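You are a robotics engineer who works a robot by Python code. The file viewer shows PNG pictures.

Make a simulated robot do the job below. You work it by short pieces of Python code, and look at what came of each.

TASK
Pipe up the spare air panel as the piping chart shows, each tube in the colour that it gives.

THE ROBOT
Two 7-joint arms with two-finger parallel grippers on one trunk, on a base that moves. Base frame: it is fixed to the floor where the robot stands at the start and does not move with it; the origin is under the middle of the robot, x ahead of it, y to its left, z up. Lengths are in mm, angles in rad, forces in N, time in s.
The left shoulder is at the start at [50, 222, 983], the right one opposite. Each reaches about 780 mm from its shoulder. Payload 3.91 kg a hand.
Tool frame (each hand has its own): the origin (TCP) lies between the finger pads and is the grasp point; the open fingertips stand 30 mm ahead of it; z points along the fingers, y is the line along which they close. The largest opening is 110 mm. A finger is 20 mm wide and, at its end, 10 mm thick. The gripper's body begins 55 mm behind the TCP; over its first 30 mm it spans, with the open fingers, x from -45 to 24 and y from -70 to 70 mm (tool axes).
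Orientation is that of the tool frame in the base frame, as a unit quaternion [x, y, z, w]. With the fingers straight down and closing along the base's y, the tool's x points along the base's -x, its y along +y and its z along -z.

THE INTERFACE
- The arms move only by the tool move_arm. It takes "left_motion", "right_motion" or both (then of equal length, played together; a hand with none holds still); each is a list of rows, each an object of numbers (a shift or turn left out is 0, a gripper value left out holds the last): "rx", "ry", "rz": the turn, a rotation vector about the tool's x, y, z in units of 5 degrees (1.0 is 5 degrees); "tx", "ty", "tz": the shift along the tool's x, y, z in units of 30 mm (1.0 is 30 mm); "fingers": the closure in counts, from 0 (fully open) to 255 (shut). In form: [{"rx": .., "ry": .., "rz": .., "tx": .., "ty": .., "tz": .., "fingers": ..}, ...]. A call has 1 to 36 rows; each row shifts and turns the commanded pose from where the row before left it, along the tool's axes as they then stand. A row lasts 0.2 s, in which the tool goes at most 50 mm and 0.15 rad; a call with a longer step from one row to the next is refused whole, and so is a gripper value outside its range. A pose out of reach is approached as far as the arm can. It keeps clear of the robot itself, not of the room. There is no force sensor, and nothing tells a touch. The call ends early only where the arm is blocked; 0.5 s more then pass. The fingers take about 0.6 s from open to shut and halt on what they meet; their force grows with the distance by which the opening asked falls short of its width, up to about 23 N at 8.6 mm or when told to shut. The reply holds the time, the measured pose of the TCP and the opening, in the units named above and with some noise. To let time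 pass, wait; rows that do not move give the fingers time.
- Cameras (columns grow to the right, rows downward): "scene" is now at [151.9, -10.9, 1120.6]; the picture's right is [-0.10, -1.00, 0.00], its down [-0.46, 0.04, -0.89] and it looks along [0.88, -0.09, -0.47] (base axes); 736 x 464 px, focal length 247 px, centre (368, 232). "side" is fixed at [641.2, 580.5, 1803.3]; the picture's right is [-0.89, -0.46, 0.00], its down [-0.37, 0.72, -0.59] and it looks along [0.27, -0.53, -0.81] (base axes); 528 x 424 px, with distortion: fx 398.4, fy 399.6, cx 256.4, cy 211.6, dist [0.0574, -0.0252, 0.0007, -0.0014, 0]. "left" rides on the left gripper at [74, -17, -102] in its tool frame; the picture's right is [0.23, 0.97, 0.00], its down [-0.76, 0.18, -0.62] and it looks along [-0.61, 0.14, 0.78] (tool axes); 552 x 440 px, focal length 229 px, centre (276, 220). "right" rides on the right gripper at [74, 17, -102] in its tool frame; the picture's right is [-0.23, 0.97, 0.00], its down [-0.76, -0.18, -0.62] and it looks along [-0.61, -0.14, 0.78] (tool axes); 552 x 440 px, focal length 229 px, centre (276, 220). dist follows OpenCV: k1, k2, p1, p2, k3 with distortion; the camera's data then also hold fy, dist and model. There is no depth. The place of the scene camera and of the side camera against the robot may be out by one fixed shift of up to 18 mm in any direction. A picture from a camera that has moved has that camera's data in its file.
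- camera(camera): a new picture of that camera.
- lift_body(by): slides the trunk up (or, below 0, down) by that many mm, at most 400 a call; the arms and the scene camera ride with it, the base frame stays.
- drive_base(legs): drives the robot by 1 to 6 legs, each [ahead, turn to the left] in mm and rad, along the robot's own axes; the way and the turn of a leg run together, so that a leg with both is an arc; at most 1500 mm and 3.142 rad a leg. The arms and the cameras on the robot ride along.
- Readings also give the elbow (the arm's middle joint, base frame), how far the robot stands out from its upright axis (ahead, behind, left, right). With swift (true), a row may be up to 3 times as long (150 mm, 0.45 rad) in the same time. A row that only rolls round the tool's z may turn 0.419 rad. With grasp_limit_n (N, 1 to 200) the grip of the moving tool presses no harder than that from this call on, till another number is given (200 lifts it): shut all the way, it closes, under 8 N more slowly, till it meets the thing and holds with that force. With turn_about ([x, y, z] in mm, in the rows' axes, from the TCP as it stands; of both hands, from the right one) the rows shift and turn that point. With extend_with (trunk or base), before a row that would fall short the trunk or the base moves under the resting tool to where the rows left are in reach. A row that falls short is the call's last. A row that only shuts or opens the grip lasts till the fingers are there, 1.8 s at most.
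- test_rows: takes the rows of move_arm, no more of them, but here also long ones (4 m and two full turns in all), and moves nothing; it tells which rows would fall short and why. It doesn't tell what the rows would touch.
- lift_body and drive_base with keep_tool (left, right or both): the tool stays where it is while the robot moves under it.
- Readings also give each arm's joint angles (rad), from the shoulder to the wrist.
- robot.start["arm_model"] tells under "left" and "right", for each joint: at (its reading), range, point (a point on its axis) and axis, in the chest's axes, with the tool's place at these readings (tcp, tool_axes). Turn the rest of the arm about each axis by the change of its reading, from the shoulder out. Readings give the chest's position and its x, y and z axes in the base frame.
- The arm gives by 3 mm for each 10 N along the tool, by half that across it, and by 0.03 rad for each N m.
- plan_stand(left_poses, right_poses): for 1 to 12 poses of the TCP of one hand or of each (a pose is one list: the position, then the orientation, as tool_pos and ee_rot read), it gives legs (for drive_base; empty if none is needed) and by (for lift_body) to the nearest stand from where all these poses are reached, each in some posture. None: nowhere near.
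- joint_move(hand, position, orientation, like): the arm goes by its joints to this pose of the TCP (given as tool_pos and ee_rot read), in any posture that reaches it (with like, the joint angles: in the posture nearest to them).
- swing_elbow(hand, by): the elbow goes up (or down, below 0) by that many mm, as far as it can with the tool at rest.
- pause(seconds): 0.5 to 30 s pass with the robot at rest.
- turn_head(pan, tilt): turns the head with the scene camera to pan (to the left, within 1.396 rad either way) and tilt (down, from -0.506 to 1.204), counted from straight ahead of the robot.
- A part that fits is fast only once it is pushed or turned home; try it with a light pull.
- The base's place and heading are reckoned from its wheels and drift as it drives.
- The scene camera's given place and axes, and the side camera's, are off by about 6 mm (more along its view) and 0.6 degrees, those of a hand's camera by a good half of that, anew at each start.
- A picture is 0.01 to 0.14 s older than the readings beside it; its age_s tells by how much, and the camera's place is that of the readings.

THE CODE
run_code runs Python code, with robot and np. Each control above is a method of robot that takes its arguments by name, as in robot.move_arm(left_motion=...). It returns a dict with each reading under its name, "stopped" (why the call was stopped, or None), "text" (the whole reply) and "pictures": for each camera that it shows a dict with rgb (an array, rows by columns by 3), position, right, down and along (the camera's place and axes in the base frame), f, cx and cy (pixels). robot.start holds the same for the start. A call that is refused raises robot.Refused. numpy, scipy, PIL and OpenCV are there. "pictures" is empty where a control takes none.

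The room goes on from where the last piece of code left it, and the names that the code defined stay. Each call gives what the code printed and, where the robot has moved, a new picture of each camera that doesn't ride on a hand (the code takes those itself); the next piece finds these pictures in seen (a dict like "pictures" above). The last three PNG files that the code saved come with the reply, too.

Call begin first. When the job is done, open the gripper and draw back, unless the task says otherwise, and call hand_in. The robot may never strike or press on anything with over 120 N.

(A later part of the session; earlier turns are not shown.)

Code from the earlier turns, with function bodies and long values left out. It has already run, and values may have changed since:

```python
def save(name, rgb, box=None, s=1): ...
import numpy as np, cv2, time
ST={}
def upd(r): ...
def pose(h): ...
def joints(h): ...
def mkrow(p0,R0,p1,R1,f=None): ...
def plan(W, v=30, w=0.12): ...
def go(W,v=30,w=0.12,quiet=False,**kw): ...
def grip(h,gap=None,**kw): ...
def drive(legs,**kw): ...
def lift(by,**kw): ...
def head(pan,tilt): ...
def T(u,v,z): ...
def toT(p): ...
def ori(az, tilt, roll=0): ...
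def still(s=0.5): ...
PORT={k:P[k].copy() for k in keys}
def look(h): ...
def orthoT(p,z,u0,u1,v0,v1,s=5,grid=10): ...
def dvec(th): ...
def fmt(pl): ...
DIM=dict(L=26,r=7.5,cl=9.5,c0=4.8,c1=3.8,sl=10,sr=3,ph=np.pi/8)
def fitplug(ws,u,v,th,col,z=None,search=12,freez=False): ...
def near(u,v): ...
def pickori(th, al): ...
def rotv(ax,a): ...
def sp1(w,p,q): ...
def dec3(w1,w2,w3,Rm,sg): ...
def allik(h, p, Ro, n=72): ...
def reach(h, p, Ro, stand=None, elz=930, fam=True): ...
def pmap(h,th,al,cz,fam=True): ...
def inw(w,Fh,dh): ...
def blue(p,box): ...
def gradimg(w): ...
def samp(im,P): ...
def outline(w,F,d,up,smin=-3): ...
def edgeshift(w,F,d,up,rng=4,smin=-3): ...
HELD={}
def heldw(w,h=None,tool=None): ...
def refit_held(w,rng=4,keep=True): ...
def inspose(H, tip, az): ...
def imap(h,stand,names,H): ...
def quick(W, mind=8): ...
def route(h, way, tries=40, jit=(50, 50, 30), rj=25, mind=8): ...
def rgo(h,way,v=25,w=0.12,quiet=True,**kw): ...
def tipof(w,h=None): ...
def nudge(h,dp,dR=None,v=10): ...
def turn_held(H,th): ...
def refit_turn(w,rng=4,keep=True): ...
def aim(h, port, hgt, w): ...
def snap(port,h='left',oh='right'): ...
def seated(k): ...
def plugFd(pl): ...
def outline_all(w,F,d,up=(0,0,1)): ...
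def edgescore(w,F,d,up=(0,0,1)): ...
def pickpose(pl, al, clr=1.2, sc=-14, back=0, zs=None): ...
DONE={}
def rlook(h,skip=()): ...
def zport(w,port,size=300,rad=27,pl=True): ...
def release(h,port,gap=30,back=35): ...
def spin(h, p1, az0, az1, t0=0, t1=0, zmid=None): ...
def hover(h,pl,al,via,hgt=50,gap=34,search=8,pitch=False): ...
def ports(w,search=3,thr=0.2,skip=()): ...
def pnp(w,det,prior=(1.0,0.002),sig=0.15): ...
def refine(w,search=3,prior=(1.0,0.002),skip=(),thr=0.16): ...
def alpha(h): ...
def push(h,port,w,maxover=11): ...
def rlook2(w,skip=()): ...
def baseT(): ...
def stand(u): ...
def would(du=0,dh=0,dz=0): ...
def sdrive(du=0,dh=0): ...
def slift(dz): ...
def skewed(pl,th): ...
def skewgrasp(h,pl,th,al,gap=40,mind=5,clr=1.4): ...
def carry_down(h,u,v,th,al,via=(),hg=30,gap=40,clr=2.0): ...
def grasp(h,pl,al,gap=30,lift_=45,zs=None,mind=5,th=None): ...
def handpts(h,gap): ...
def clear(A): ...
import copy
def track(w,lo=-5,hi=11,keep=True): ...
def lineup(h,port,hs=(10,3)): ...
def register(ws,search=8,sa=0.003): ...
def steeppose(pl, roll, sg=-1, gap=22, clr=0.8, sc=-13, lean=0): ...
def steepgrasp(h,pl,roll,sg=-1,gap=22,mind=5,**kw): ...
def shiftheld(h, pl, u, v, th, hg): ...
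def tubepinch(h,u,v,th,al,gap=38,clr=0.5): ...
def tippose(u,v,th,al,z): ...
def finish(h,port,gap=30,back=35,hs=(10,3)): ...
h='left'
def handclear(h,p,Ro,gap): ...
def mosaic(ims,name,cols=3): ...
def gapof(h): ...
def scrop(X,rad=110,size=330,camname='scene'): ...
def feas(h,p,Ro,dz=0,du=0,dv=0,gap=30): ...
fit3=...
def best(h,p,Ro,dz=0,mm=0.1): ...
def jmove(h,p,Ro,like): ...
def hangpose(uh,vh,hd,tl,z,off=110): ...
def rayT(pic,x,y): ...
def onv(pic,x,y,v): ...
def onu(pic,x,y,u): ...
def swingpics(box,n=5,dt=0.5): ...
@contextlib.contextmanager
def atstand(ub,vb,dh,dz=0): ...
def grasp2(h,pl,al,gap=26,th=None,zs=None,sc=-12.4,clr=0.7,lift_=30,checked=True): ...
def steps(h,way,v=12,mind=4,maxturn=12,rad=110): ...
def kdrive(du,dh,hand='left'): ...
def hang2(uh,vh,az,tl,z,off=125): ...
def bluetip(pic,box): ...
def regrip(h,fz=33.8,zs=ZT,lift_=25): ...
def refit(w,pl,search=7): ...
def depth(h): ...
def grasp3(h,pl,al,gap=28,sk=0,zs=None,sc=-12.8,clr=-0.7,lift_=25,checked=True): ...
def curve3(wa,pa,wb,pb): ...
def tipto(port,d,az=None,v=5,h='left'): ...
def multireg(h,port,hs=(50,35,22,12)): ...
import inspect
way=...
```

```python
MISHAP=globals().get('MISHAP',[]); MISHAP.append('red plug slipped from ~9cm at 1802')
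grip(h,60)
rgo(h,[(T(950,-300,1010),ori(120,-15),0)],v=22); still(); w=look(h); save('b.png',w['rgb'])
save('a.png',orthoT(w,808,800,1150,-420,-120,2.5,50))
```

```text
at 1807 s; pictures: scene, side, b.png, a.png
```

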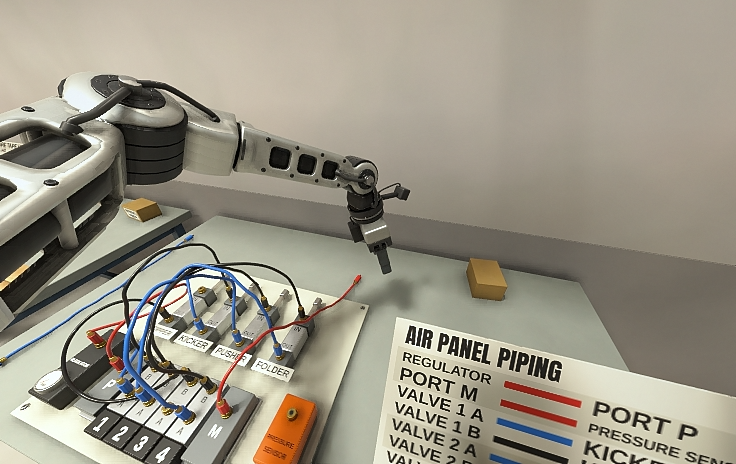

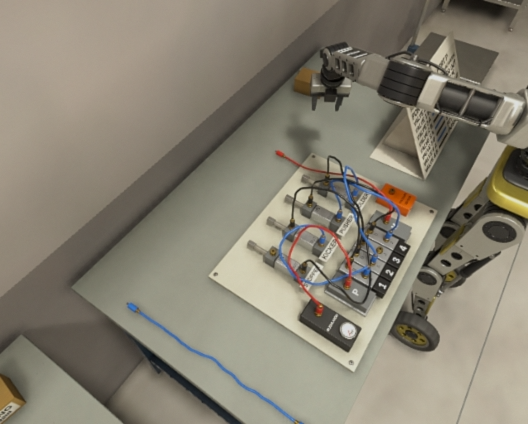

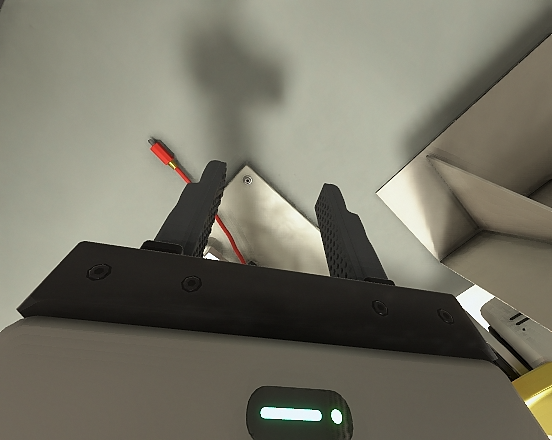

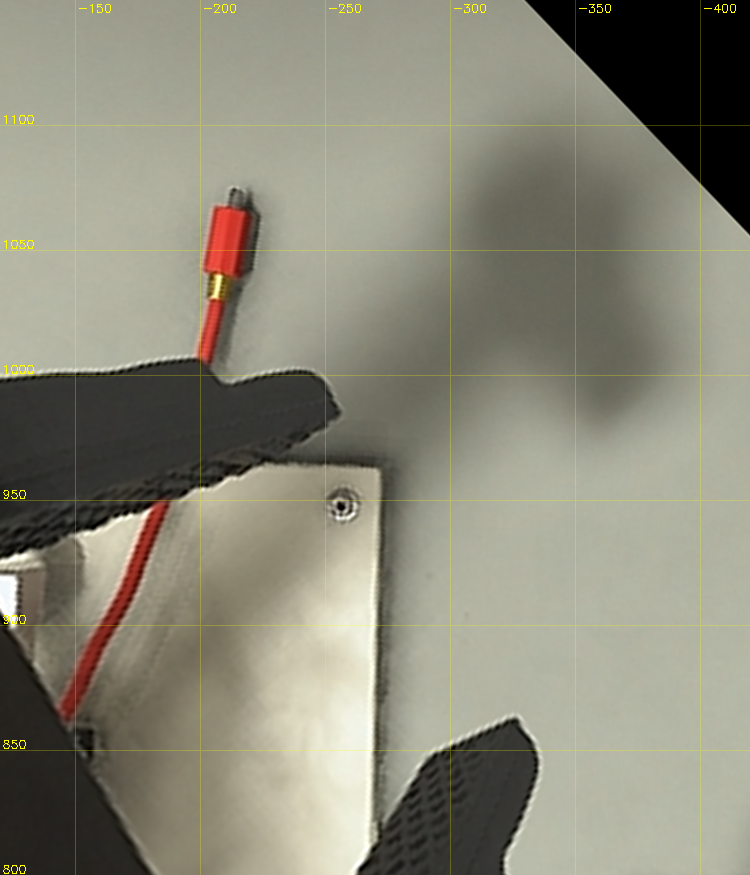

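```python
print(DIM)
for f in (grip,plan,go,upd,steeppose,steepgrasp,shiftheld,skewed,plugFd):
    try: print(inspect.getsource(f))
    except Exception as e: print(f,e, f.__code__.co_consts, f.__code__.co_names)
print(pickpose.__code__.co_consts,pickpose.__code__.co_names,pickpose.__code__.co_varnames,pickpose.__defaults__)
pl=fitplug([w],1067,-213,-8,'red',search=6); pl=fit3([w],pl,pitch=False); print(fmt(pl))
```

```text
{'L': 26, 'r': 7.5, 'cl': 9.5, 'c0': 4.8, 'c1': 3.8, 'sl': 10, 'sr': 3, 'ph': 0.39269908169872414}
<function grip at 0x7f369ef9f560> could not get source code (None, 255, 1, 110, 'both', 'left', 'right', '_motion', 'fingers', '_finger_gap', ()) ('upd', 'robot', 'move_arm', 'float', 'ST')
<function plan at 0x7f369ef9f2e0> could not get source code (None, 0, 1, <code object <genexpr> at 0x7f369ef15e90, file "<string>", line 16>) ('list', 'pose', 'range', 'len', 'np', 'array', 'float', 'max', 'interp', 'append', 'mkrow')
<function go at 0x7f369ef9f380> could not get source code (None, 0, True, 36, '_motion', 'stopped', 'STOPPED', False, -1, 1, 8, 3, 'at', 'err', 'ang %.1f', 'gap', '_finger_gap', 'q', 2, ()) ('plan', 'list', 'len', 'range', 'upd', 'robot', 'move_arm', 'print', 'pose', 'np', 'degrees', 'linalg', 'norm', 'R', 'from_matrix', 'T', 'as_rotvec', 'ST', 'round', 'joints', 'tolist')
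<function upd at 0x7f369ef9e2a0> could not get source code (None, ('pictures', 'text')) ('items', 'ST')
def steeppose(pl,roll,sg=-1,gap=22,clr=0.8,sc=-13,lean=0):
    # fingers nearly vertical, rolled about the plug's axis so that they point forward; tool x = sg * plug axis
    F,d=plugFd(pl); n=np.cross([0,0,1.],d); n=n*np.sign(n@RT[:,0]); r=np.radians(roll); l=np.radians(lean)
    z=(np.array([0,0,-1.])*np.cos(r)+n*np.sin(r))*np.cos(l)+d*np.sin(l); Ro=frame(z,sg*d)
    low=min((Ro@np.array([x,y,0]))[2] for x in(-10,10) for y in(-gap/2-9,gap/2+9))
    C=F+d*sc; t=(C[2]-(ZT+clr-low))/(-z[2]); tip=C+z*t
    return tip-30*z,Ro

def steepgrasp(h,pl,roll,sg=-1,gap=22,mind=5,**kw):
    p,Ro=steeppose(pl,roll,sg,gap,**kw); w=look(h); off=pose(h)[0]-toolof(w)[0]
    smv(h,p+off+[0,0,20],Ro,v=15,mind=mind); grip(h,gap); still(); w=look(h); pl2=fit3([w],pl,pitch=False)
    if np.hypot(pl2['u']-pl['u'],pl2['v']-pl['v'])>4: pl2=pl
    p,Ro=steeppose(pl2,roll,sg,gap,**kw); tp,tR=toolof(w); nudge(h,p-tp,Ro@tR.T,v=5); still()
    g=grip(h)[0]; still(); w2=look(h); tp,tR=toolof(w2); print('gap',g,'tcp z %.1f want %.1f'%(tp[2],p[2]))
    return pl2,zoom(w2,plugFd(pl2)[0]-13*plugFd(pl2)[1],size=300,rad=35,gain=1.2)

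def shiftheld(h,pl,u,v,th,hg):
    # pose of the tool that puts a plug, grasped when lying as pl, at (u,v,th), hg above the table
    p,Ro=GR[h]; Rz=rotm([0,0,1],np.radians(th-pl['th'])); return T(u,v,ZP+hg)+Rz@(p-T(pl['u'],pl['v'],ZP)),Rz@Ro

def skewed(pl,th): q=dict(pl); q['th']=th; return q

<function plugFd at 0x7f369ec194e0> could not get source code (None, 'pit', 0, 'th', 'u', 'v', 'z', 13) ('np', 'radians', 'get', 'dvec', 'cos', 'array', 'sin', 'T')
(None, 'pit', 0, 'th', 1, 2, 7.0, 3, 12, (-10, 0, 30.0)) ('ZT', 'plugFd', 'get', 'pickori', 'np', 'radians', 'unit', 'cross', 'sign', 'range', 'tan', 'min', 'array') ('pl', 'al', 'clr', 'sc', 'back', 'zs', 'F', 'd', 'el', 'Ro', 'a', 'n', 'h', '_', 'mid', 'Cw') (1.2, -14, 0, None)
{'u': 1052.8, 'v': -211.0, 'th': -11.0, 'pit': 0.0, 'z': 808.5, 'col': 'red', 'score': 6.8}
at 1807 s; pictures: none, as the robot has not moved
```

```python
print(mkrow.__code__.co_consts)
res=upd(robot.move_arm(left_motion=[{'fingers':185}],grasp_limit_n=200)); print(res['text'][:900])
for al in (38,45):
    p,Ro=pickpose(pl,al,sc=-12.8,clr=-0.7); print(al,toT(p),feas(h,p,Ro),feas(h,p+[0,0,40],Ro),handclear(h,p,Ro,30))
H=copy.deepcopy(HELD[h])
for az in (140,160,180,200):
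    p,Ro=inspose(H,PORT['SENS'],az); print(az,feas(h,p,Ro),'|',feas(h,p+[0,0,50],Ro),handclear(h,p-[0,0,12],Ro,30))
```

```text
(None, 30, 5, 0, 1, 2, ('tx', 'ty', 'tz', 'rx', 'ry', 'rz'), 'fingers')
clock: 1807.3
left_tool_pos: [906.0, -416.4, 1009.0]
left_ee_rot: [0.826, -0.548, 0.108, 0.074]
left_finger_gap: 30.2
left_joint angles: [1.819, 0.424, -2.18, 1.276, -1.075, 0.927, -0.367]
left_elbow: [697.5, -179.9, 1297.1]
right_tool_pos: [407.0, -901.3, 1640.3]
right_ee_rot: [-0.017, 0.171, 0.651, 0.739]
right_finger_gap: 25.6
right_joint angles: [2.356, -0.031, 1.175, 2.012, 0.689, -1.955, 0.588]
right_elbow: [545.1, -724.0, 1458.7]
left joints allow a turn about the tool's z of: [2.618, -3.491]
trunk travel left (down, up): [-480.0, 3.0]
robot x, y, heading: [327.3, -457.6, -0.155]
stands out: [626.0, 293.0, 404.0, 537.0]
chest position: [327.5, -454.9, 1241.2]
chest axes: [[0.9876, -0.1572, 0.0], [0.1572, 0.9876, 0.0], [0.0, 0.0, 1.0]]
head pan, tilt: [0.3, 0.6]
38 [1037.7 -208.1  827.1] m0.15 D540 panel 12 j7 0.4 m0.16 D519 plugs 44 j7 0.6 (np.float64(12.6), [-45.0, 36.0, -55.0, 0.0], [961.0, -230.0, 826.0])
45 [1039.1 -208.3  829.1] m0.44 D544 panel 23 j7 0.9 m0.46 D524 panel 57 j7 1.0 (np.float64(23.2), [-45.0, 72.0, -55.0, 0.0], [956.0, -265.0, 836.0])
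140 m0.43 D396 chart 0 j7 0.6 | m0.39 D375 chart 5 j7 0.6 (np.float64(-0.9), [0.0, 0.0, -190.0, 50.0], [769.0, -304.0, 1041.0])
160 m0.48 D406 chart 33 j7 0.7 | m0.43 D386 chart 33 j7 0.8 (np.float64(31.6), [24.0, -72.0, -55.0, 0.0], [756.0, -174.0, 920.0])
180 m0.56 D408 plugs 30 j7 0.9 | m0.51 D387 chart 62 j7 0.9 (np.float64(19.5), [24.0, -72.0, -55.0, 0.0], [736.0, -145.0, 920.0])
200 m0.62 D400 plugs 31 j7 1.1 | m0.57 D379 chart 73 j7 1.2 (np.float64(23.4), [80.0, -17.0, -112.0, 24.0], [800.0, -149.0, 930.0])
at 1807 s; pictures: scene, side
```

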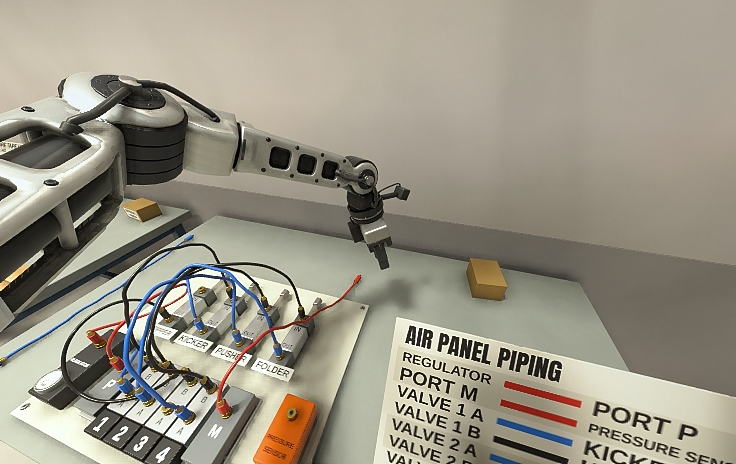

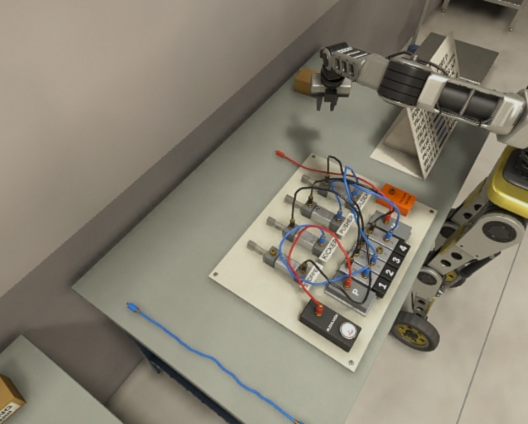

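```python
p,Ro=pickpose(pl,43,sc=-12.8,clr=-0.7)
rgo(h,[(T(1010,-230,950),ori(160,-35),1),(p+[0,0,40],Ro,0)],v=22)
still(); w=look(h); pl=refit(w,pl); print(fmt(pl),toT(np.array(ST['left_elbow'])),joints(h))
ims=grasp3(h,pl,43,lift_=16); mosaic(ims,'a.png',cols=len(ims)); print(toT(np.array(ST['left_elbow'])),joints(h))
w=look(h); save('b.png',w['rgb'])
```

```text
{'u': 1051.1, 'v': -211.8, 'th': -8.4, 'pit': 0.0, 'z': 808.5, 'col': 'red', 'score': 5.4} [ 689.   -55.1 1151.8] [ 1.3  0.6 -1.9  1.1 -2.5  0.4  1.2]
it 2 gap 13.7 tcp z 828.6 want 828.6 F [ 3.4  0.1 33. ] shift [-0.5  0.1] q 4.0 depth 7.7
lift 6 gap 13.7 turn -2.8 dy 0.0 q 3.9 alpha 43.1
lift 10 gap 13.7 turn -2.8 dy 0.0 q 4.4 alpha 43.1
[ 689.9  -70.1 1130.1] [ 1.2  0.5 -1.9  1.  -2.6  0.4  1.2]
at 1819 s; pictures: scene, side, a.png, b.png
```

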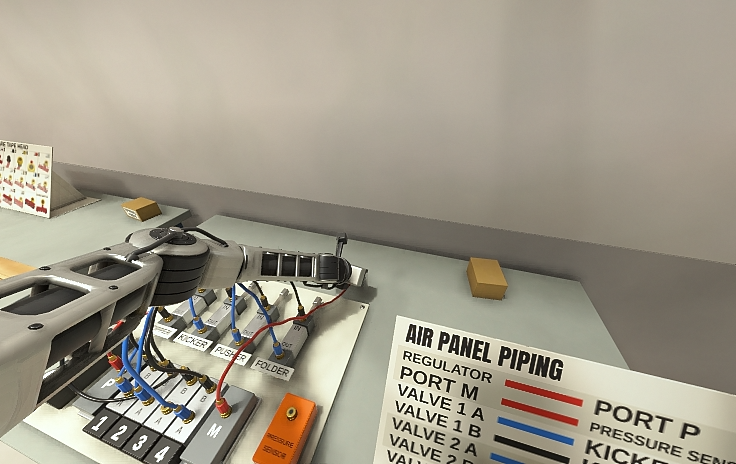

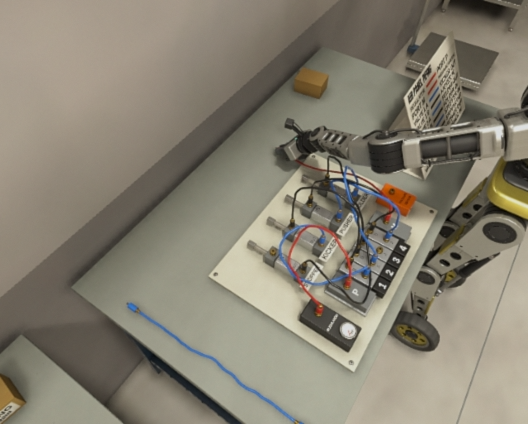

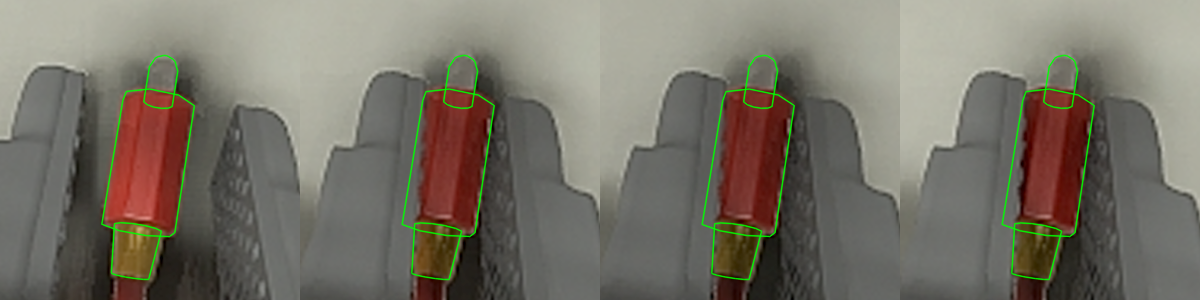

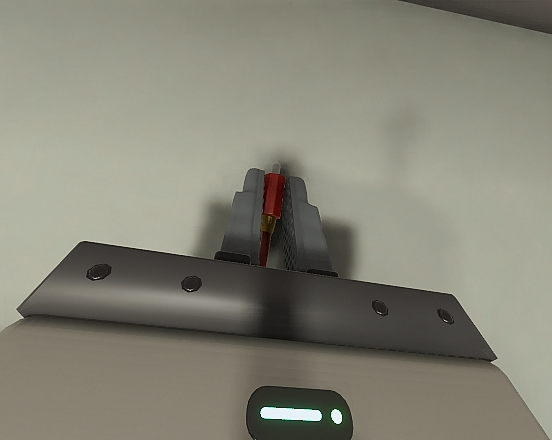

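```python
way=[(T(1022,-211,865),ori(171,-43)),(T(1005,-214,888),ori(171,-36)),(T(985,-218,915),ori(170,-27)),(T(960,-225,945),ori(170,-14))]
for p,Ro in way: print(feas(h,p,Ro),handclear(h,p,Ro,14))
steps(h,way,v=6,rad=200)
```

```text
m0.41 D510 panel 43 j7 1.2 (np.float64(44.1), [-45.0, -36.0, -55.0, 0.0], [958.0, -164.0, 875.0])
m0.64 D495 panel 65 j7 0.9 (np.float64(65.7), [-45.0, -36.0, -55.0, 0.0], [943.0, -168.0, 906.0])
m0.82 D485 plugs 86 j7 0.7 (np.float64(86.5), [-45.0, -36.0, -55.0, 0.0], [927.0, -171.0, 944.0])
m0.85 D487 plugs 105 j7 0.6 (np.float64(105.4), [-45.0, -72.0, -55.0, 0.0], [916.0, -144.0, 987.0])
[1022. -210.  865.] turn -2.8 dy 0.0 q 4.1 alpha 43.1 gap 13.7
[1006. -215.  888.] turn -2.8 dy -0.3 q 3.5 alpha 43.1 gap 13.7
[ 985. -217.  915.] turn -5.0 dy 0.0 q 3.8 alpha 43.1 gap 13.7
[ 960. -226.  945.] turn -2.8 dy 0.0 q 6.3 alpha 43.1 gap 13.7
at 1827 s; pictures: scene, side, a.png
```

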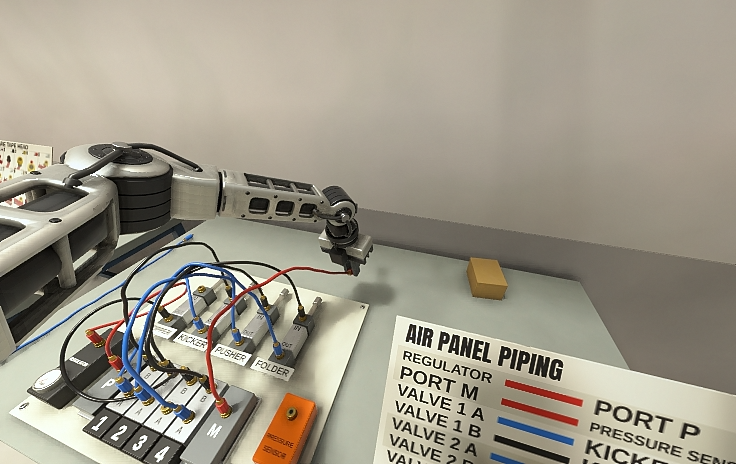

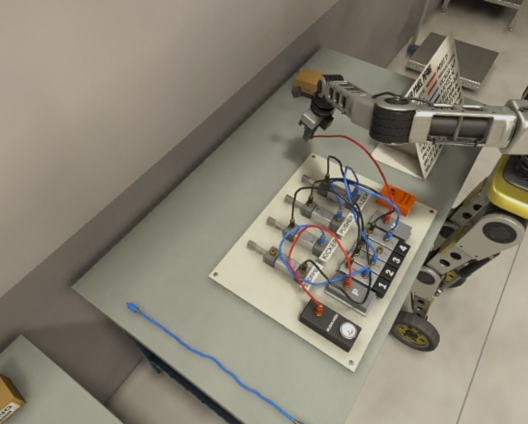

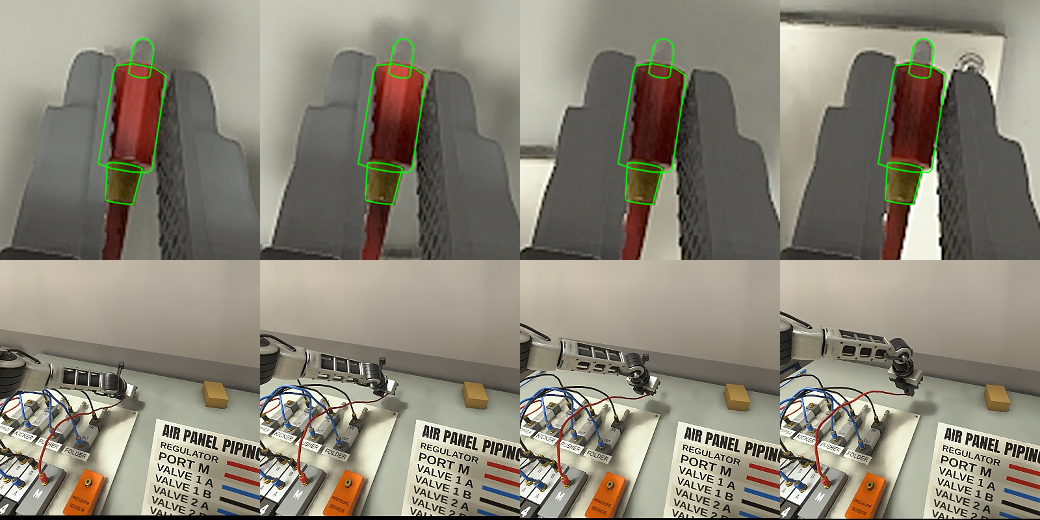

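```python
way=[(T(925,-230,965),ori(170,2)),(T(880,-232,985),ori(170,18)),(T(825,-230,995),ori(170,32)),(T(765,-226,990),ori(171,43))]
for p,Ro in way: print(feas(h,p,Ro),handclear(h,p,Ro,14))
steps(h,way,v=7,rad=200)
```

```text
m0.67 D500 chart 100 j7 0.5 (np.float64(100.3), [-45.0, 72.0, -55.0, 0.0], [870.0, -293.0, 1022.0])
m0.50 D505 chart 76 j7 0.5 (np.float64(76.1), [-45.0, 72.0, -55.0, 0.0], [842.0, -298.0, 1051.0])
m0.38 D494 chart 56 j7 0.5 (np.float64(56.3), [-45.0, 72.0, -55.0, 0.0], [804.0, -299.0, 1065.0])
m0.35 D469 chart 51 j7 0.6 (np.float64(51.5), [24.0, 72.0, -55.0, 0.0], [808.0, -306.0, 1014.0])
[ 925. -231.  964.] turn -2.8 dy 0.0 q 8.0 alpha 43.1 gap 13.7
[ 879. -233.  986.] turn -2.0 dy 0.0 q 6.9 alpha 43.1 gap 13.7
[ 825. -228.  994.] turn 1.0 dy 0.0 q 6.0 alpha 43.1 gap 13.7
[ 764. -224.  991.] turn -3.5 dy 0.0 q 7.5 alpha 43.1 gap 13.7
at 1837 s; pictures: scene, side, a.png
```

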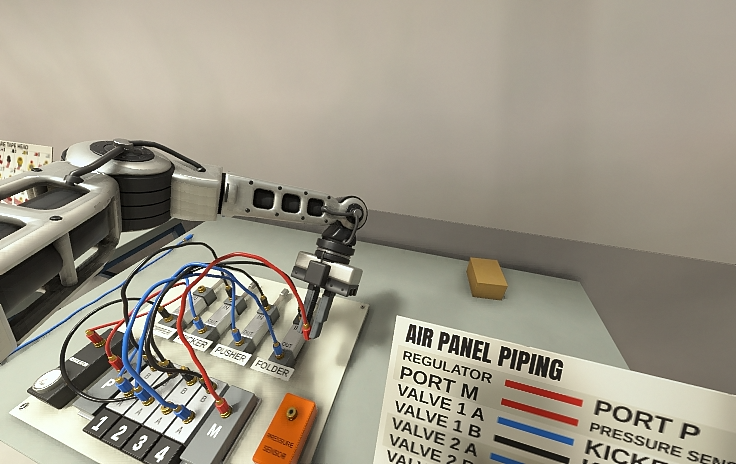

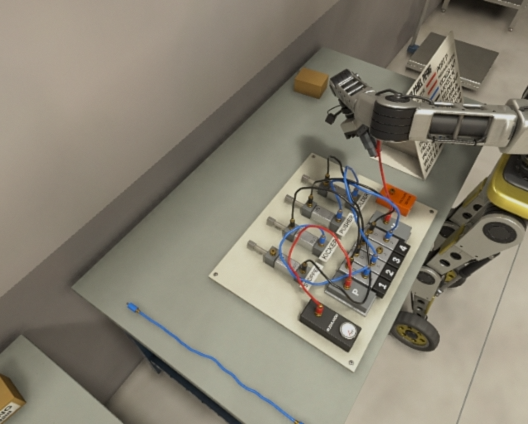

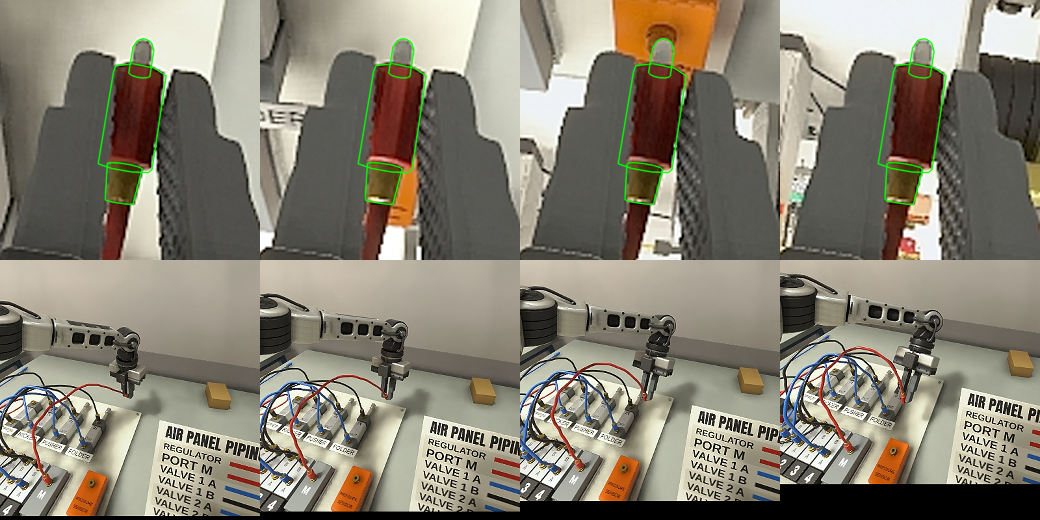

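```python
p,Ro=inspose(HELD[h],PORT['SENS']+[0,0,50],172)
way=[(T(720,-222,975),ori(172,43)),(p,Ro)]
for q,Rq in way: print(feas(h,q,Rq),handclear(h,q,Rq,14))
steps(h,way,v=7,rad=200)
w=look(h); register([w],search=12,sa=0.01); w=rlook(h); print(list(w['det'].keys()),toT(tipof(w)-PORT['SENS']))
save('b.png',w['rgb']); save('c.png',zport(w,'SENS'))
```

```text
m0.39 D430 chart 49 j7 0.7 (np.float64(49.0), [24.0, 72.0, -105.0, 0.0], [798.0, -306.0, 1035.0])
m0.46 D404 chart 49 j7 0.8 (np.float64(49.8), [24.0, 72.0, -105.0, 0.0], [763.0, -304.0, 1012.0])
[ 721. -225.  975.] turn -2.0 dy 0.0 q 7.1 alpha 43.1 gap 13.7
[ 685. -217.  951.] turn -2.0 dy 0.0 q 7.5 alpha 43.1 gap 13.6
panel [618.2  17.2 865.3] ang -0.1536 n [1] res 0.00
['SENS'] [-1.7  1.3 49.2]
at 1841 s; pictures: scene, side, a.png, b.png, c.png
```

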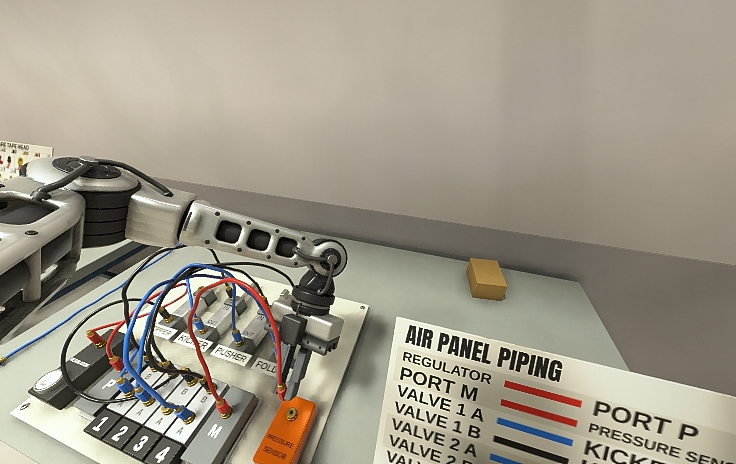

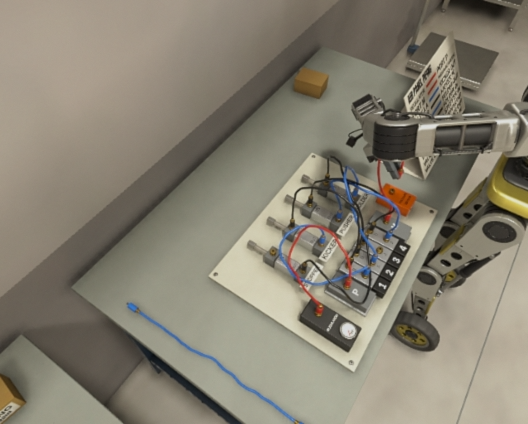

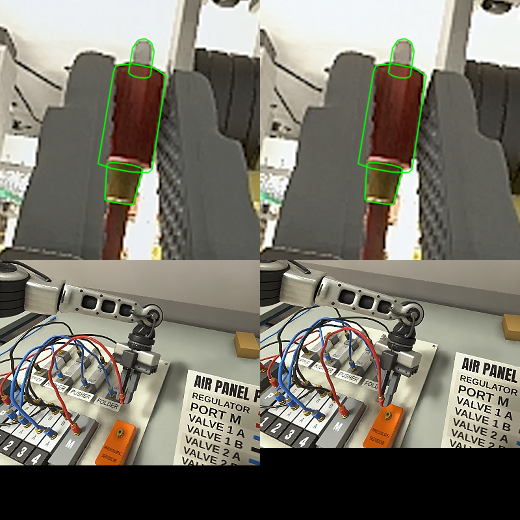

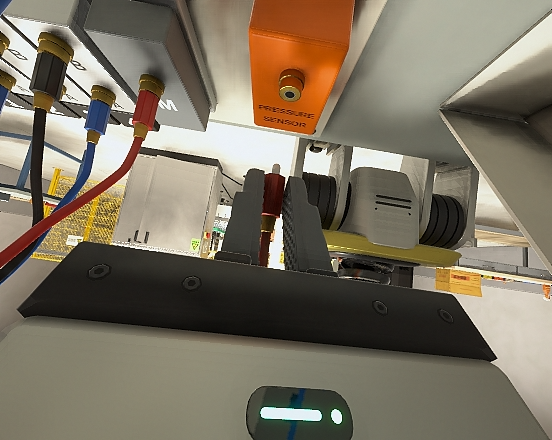

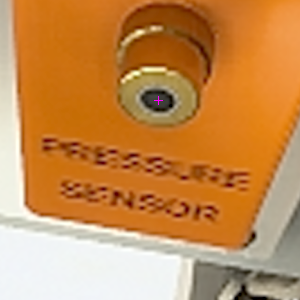

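```python
multireg(h,'SENS'); print(toT(PORT['SENS']))
ok=finish(h,'SENS')
```

```text
panel [617.1  17.  865.3] ang -0.1536 n [1, 1, 1, 1] res 0.14
panel [617.1  17.  865.3] ang -0.1536 n [1, 1, 1, 1] res 0.14
['turn -2.0 dy 0.0 q', 'turn -3.5 dy 0.0 q', 'turn -3.5 dy 0.0 q', 'turn -3.5 dy 0.0 q']
[ 665.9 -216.9  865.3]
hover [-0.8 -0.9 10.4] seen turn -3.5 dy 0.0 q 6.7 alpha 43.1 ports 1 True pnp [ 0.3  0.2 -0.5]
hover [0.1 0.4 3.4] seen turn -4.2 dy 0.0 q 5.1 alpha 43.1 ports 1 True pnp [ 0.3  0.4 -0.6]
-6 [-0.1 -0.4 -2.9] 0 | -11 [-0.3 -0.3 -8.7] 0 | -15 [ -0.6  -1.4 -11. ] 0 | press [ -1.3  -0.5 -10.6] 0 | pull [ -0.1  -0.3 -11.2] 0 | gap 13.6
OK
at 1857 s; pictures: scene, side, a.png
```

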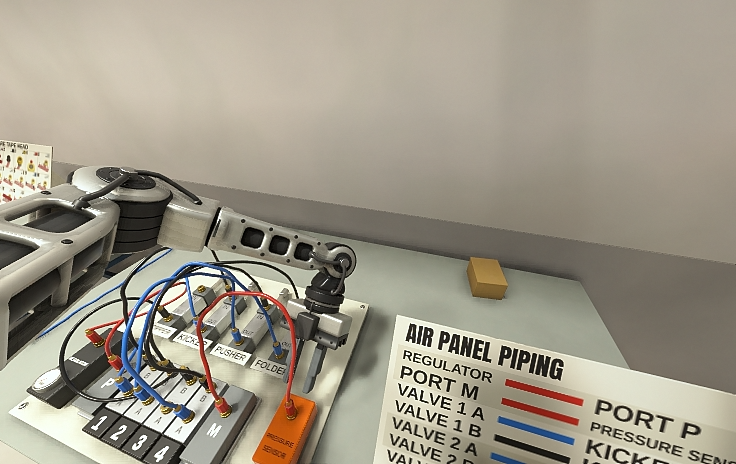

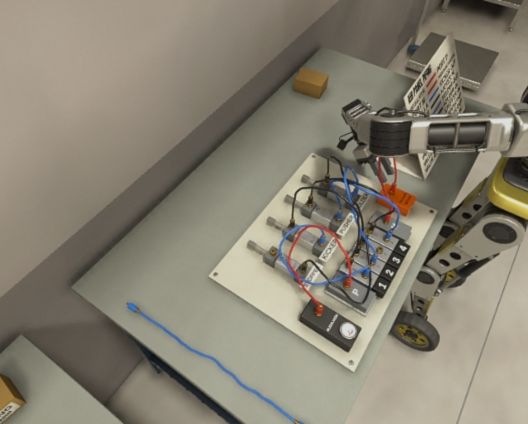

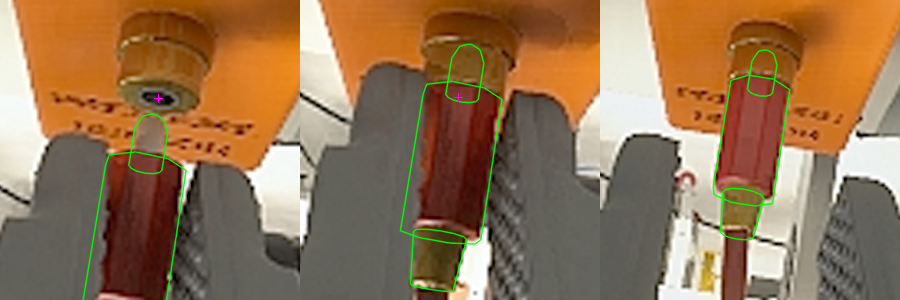

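```python
print(DONE); 
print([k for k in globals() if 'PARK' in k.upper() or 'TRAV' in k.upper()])
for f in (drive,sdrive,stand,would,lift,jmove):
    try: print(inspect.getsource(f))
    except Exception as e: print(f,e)
print(toT(pose(h)[0]))
rgo(h,[(T(745,-228,985),ori(172,38),0),(T(790,-230,1100),ori(172,15),0),(T(780,-200,1230),ori(175,-20),0)],v=20)
print(joints(h),toT(np.array(ST['left_elbow'])))
```

```text
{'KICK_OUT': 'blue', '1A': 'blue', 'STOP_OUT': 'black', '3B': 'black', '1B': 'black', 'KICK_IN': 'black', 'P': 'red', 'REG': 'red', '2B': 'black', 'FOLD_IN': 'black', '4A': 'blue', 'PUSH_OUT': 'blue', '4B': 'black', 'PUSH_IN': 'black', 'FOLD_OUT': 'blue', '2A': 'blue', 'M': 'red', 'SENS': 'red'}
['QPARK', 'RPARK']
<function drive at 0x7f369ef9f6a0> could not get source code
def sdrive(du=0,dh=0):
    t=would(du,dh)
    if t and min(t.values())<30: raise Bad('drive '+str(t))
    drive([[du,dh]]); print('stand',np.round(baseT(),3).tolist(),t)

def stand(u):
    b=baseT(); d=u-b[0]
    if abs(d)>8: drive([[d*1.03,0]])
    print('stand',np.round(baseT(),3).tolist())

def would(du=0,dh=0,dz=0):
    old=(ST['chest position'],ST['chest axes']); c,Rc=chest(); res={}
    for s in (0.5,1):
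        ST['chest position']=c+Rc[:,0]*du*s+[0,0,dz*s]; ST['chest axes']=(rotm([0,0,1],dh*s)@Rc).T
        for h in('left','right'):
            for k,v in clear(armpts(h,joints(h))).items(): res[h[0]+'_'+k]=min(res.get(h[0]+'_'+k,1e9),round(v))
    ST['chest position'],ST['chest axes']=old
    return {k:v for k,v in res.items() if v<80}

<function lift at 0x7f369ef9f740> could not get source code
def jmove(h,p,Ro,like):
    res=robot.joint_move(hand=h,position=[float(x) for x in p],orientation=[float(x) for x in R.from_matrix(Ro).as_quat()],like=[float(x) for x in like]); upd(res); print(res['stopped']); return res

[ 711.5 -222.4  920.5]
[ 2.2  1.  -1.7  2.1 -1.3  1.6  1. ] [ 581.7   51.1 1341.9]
at 1861 s; pictures: scene, side
```

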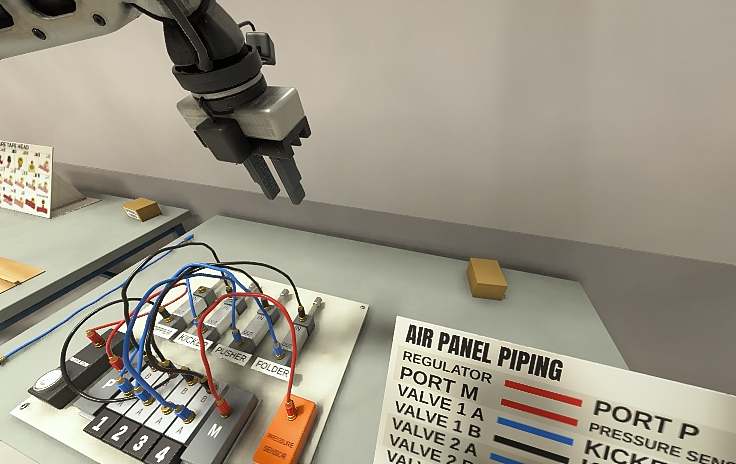

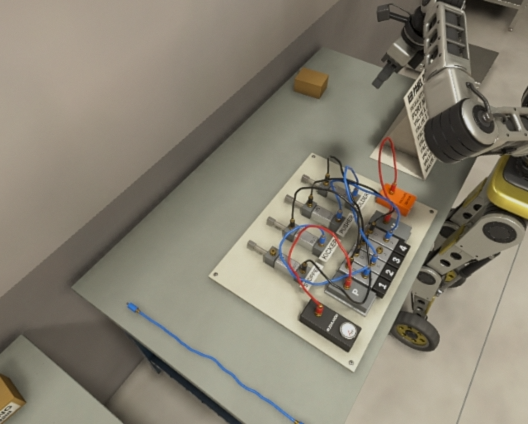

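```python
print(would(-290))
stand(90)
head(0.9,0.75); s=robot.camera(camera='scene')['pictures']['scene']; save('a.png',s['rgb'])
head(1.39,0.6); s=robot.camera(camera='scene')['pictures']['scene']; save('b.png',s['rgb'])
head(0.4,1.0)
print(ST['stands out'])
```

```text
{}
base [35.1, -410.3, -0.154] None stands [446.0, 293.0, 530.0, 537.0]
stand [80.067, -393.455, -0.005]
[447.0, 293.0, 530.0, 537.0]
at 1868 s; pictures: scene, side, a.png, b.png
```

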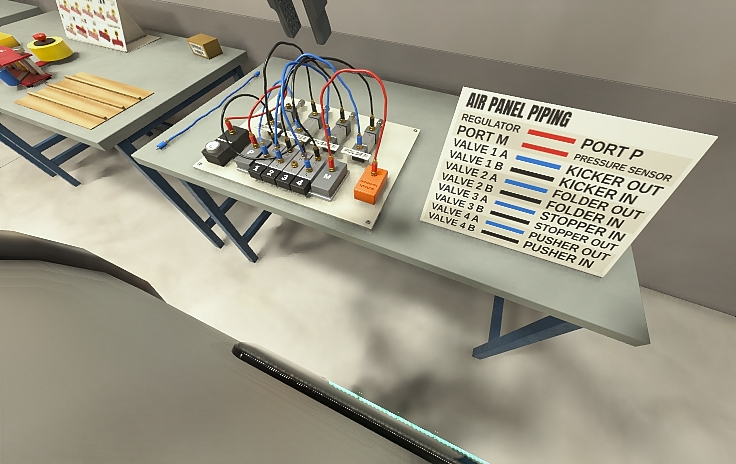

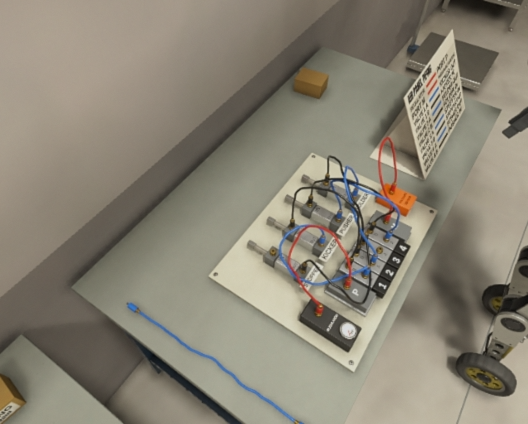

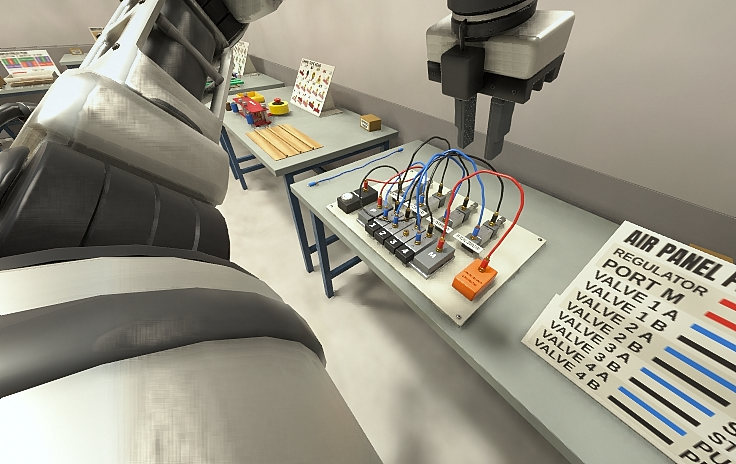

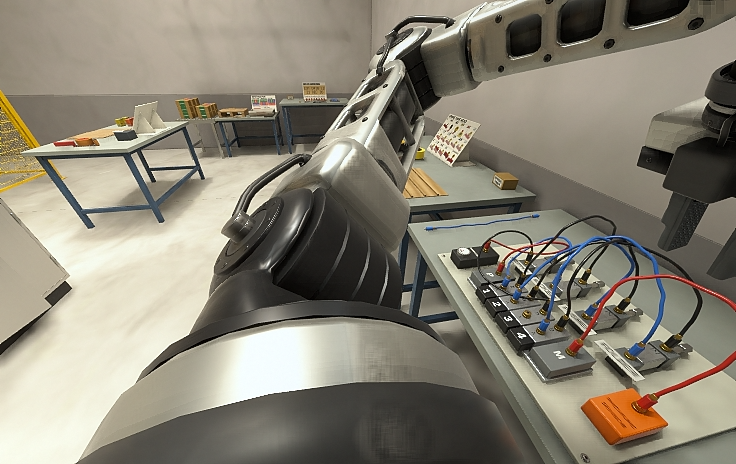

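```python
def floorpt(s,x,y,z=0):
    d=np.array(s['along'])+np.array(s['right'])*(x-s['cx'])/s['f']+np.array(s['down'])*(y-s['cy'])/s['f']; o=np.array(s['position']); return toT(o+d*(z-o[2])/d[2]).round(0)
print('leg',floorpt(seen['scene'],253,260),'cabinet',floorpt(s,70,290),floorpt(s,0,355))
print(would(0,0.8),would(0,1.57))
drive([[0,np.pi/2],[440,0],[0,-np.pi/2]]); print(np.round(baseT(),3))
head(0.2,0.75)
```

```text
leg [566. 501.   0.] cabinet [-1705.  1384.     0.] [-1723.   891.     0.]
{} {}
base [99.5, 20.4, -0.156] None stands [448.0, 293.0, 530.0, 538.0]
[89.4 41.9 -0. ]
at 1880 s; pictures: scene, side
```

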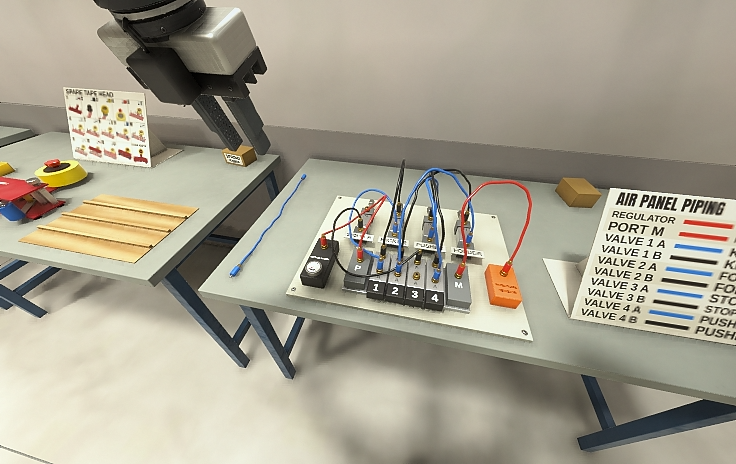

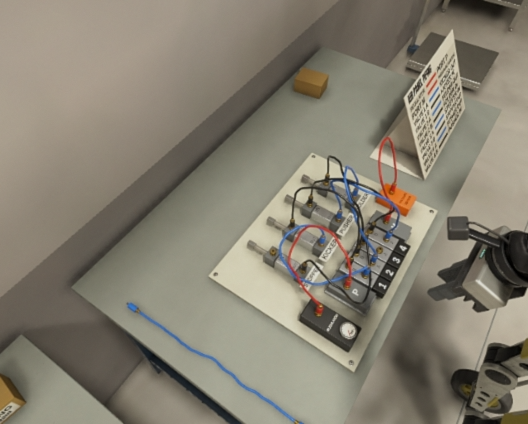

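```python
print(would(285))
stand(372)
rgo(h,[(T(900,260,1130),ori(200,5),0)],v=22); still(); w=look(h); save('a.png',w['rgb'])
save('b.png',orthoT(w,865,550,1000,-120,340,2,50)); print(joints(h),toT(np.array(ST['left_elbow'])))
```

```text
{}
base [386.9, -24.9, -0.155] None stands [450.0, 293.0, 529.0, 538.0]
stand [380.219, 33.4, -0.006]
[ 1.9  0.7 -1.8  1.4 -1.2  1.6  1. ] [ 672.9  426.  1312. ]
at 1884 s; pictures: scene, side, a.png, b.png
```

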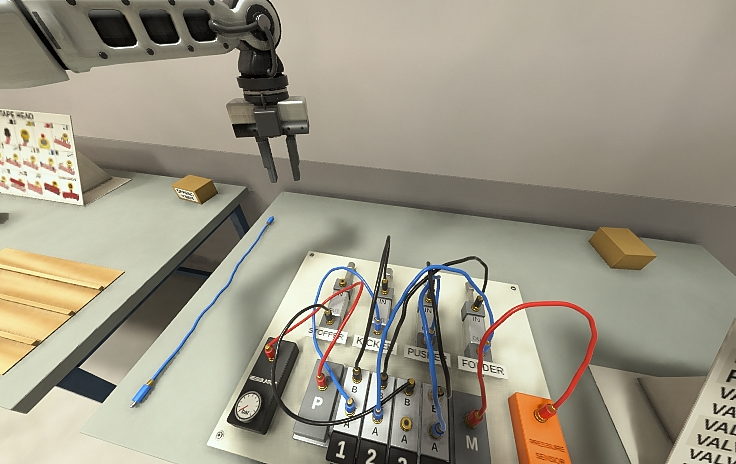

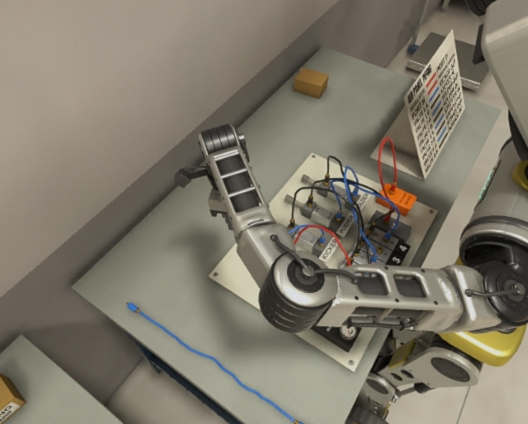

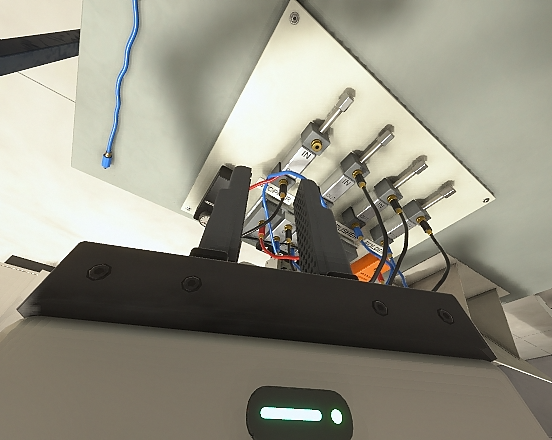

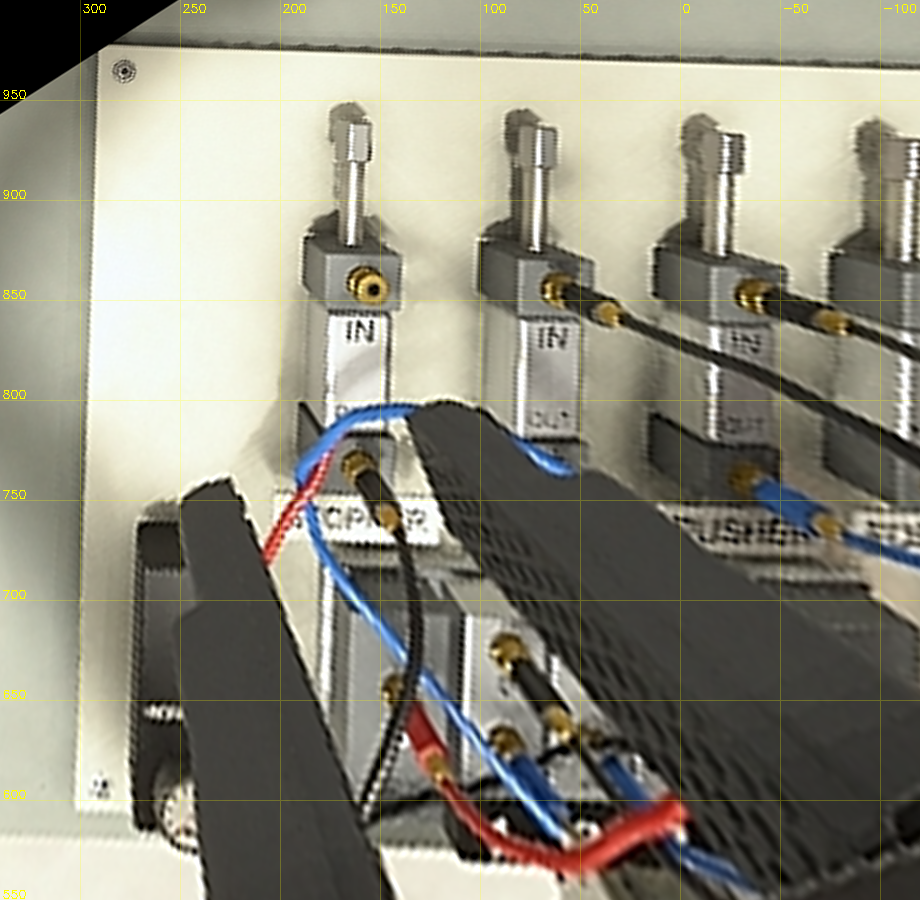

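```python
register([w],search=14,sa=0.01); print(toT(PORT['STOP_IN']),toT(PORT['3A']))
print(feas(h,T(1000,440,1020),ori(190,-20)))
rgo(h,[(T(990,430,1030),ori(190,-20),0)],v=22); still(); w=look(h); save('a.png',w['rgb'])
save('b.png',orthoT(w,808,900,1200,350,600,3,50)); print(joints(h),toT(np.array(ST['left_elbow'])))
```

```text
panel [616.5  12.3 865.3] ang -0.1537 n [1] res 0.00
[855.3 153.4 865.3] [615.9 -10.2 865.3]
m0.85 D526 wall 230 j7 0.4
[ 1.7  0.9 -1.9  1.1 -1.6  1.1  0.5] [ 643.4  468.  1257.1]
at 1887 s; pictures: scene, side, a.png, b.png
```

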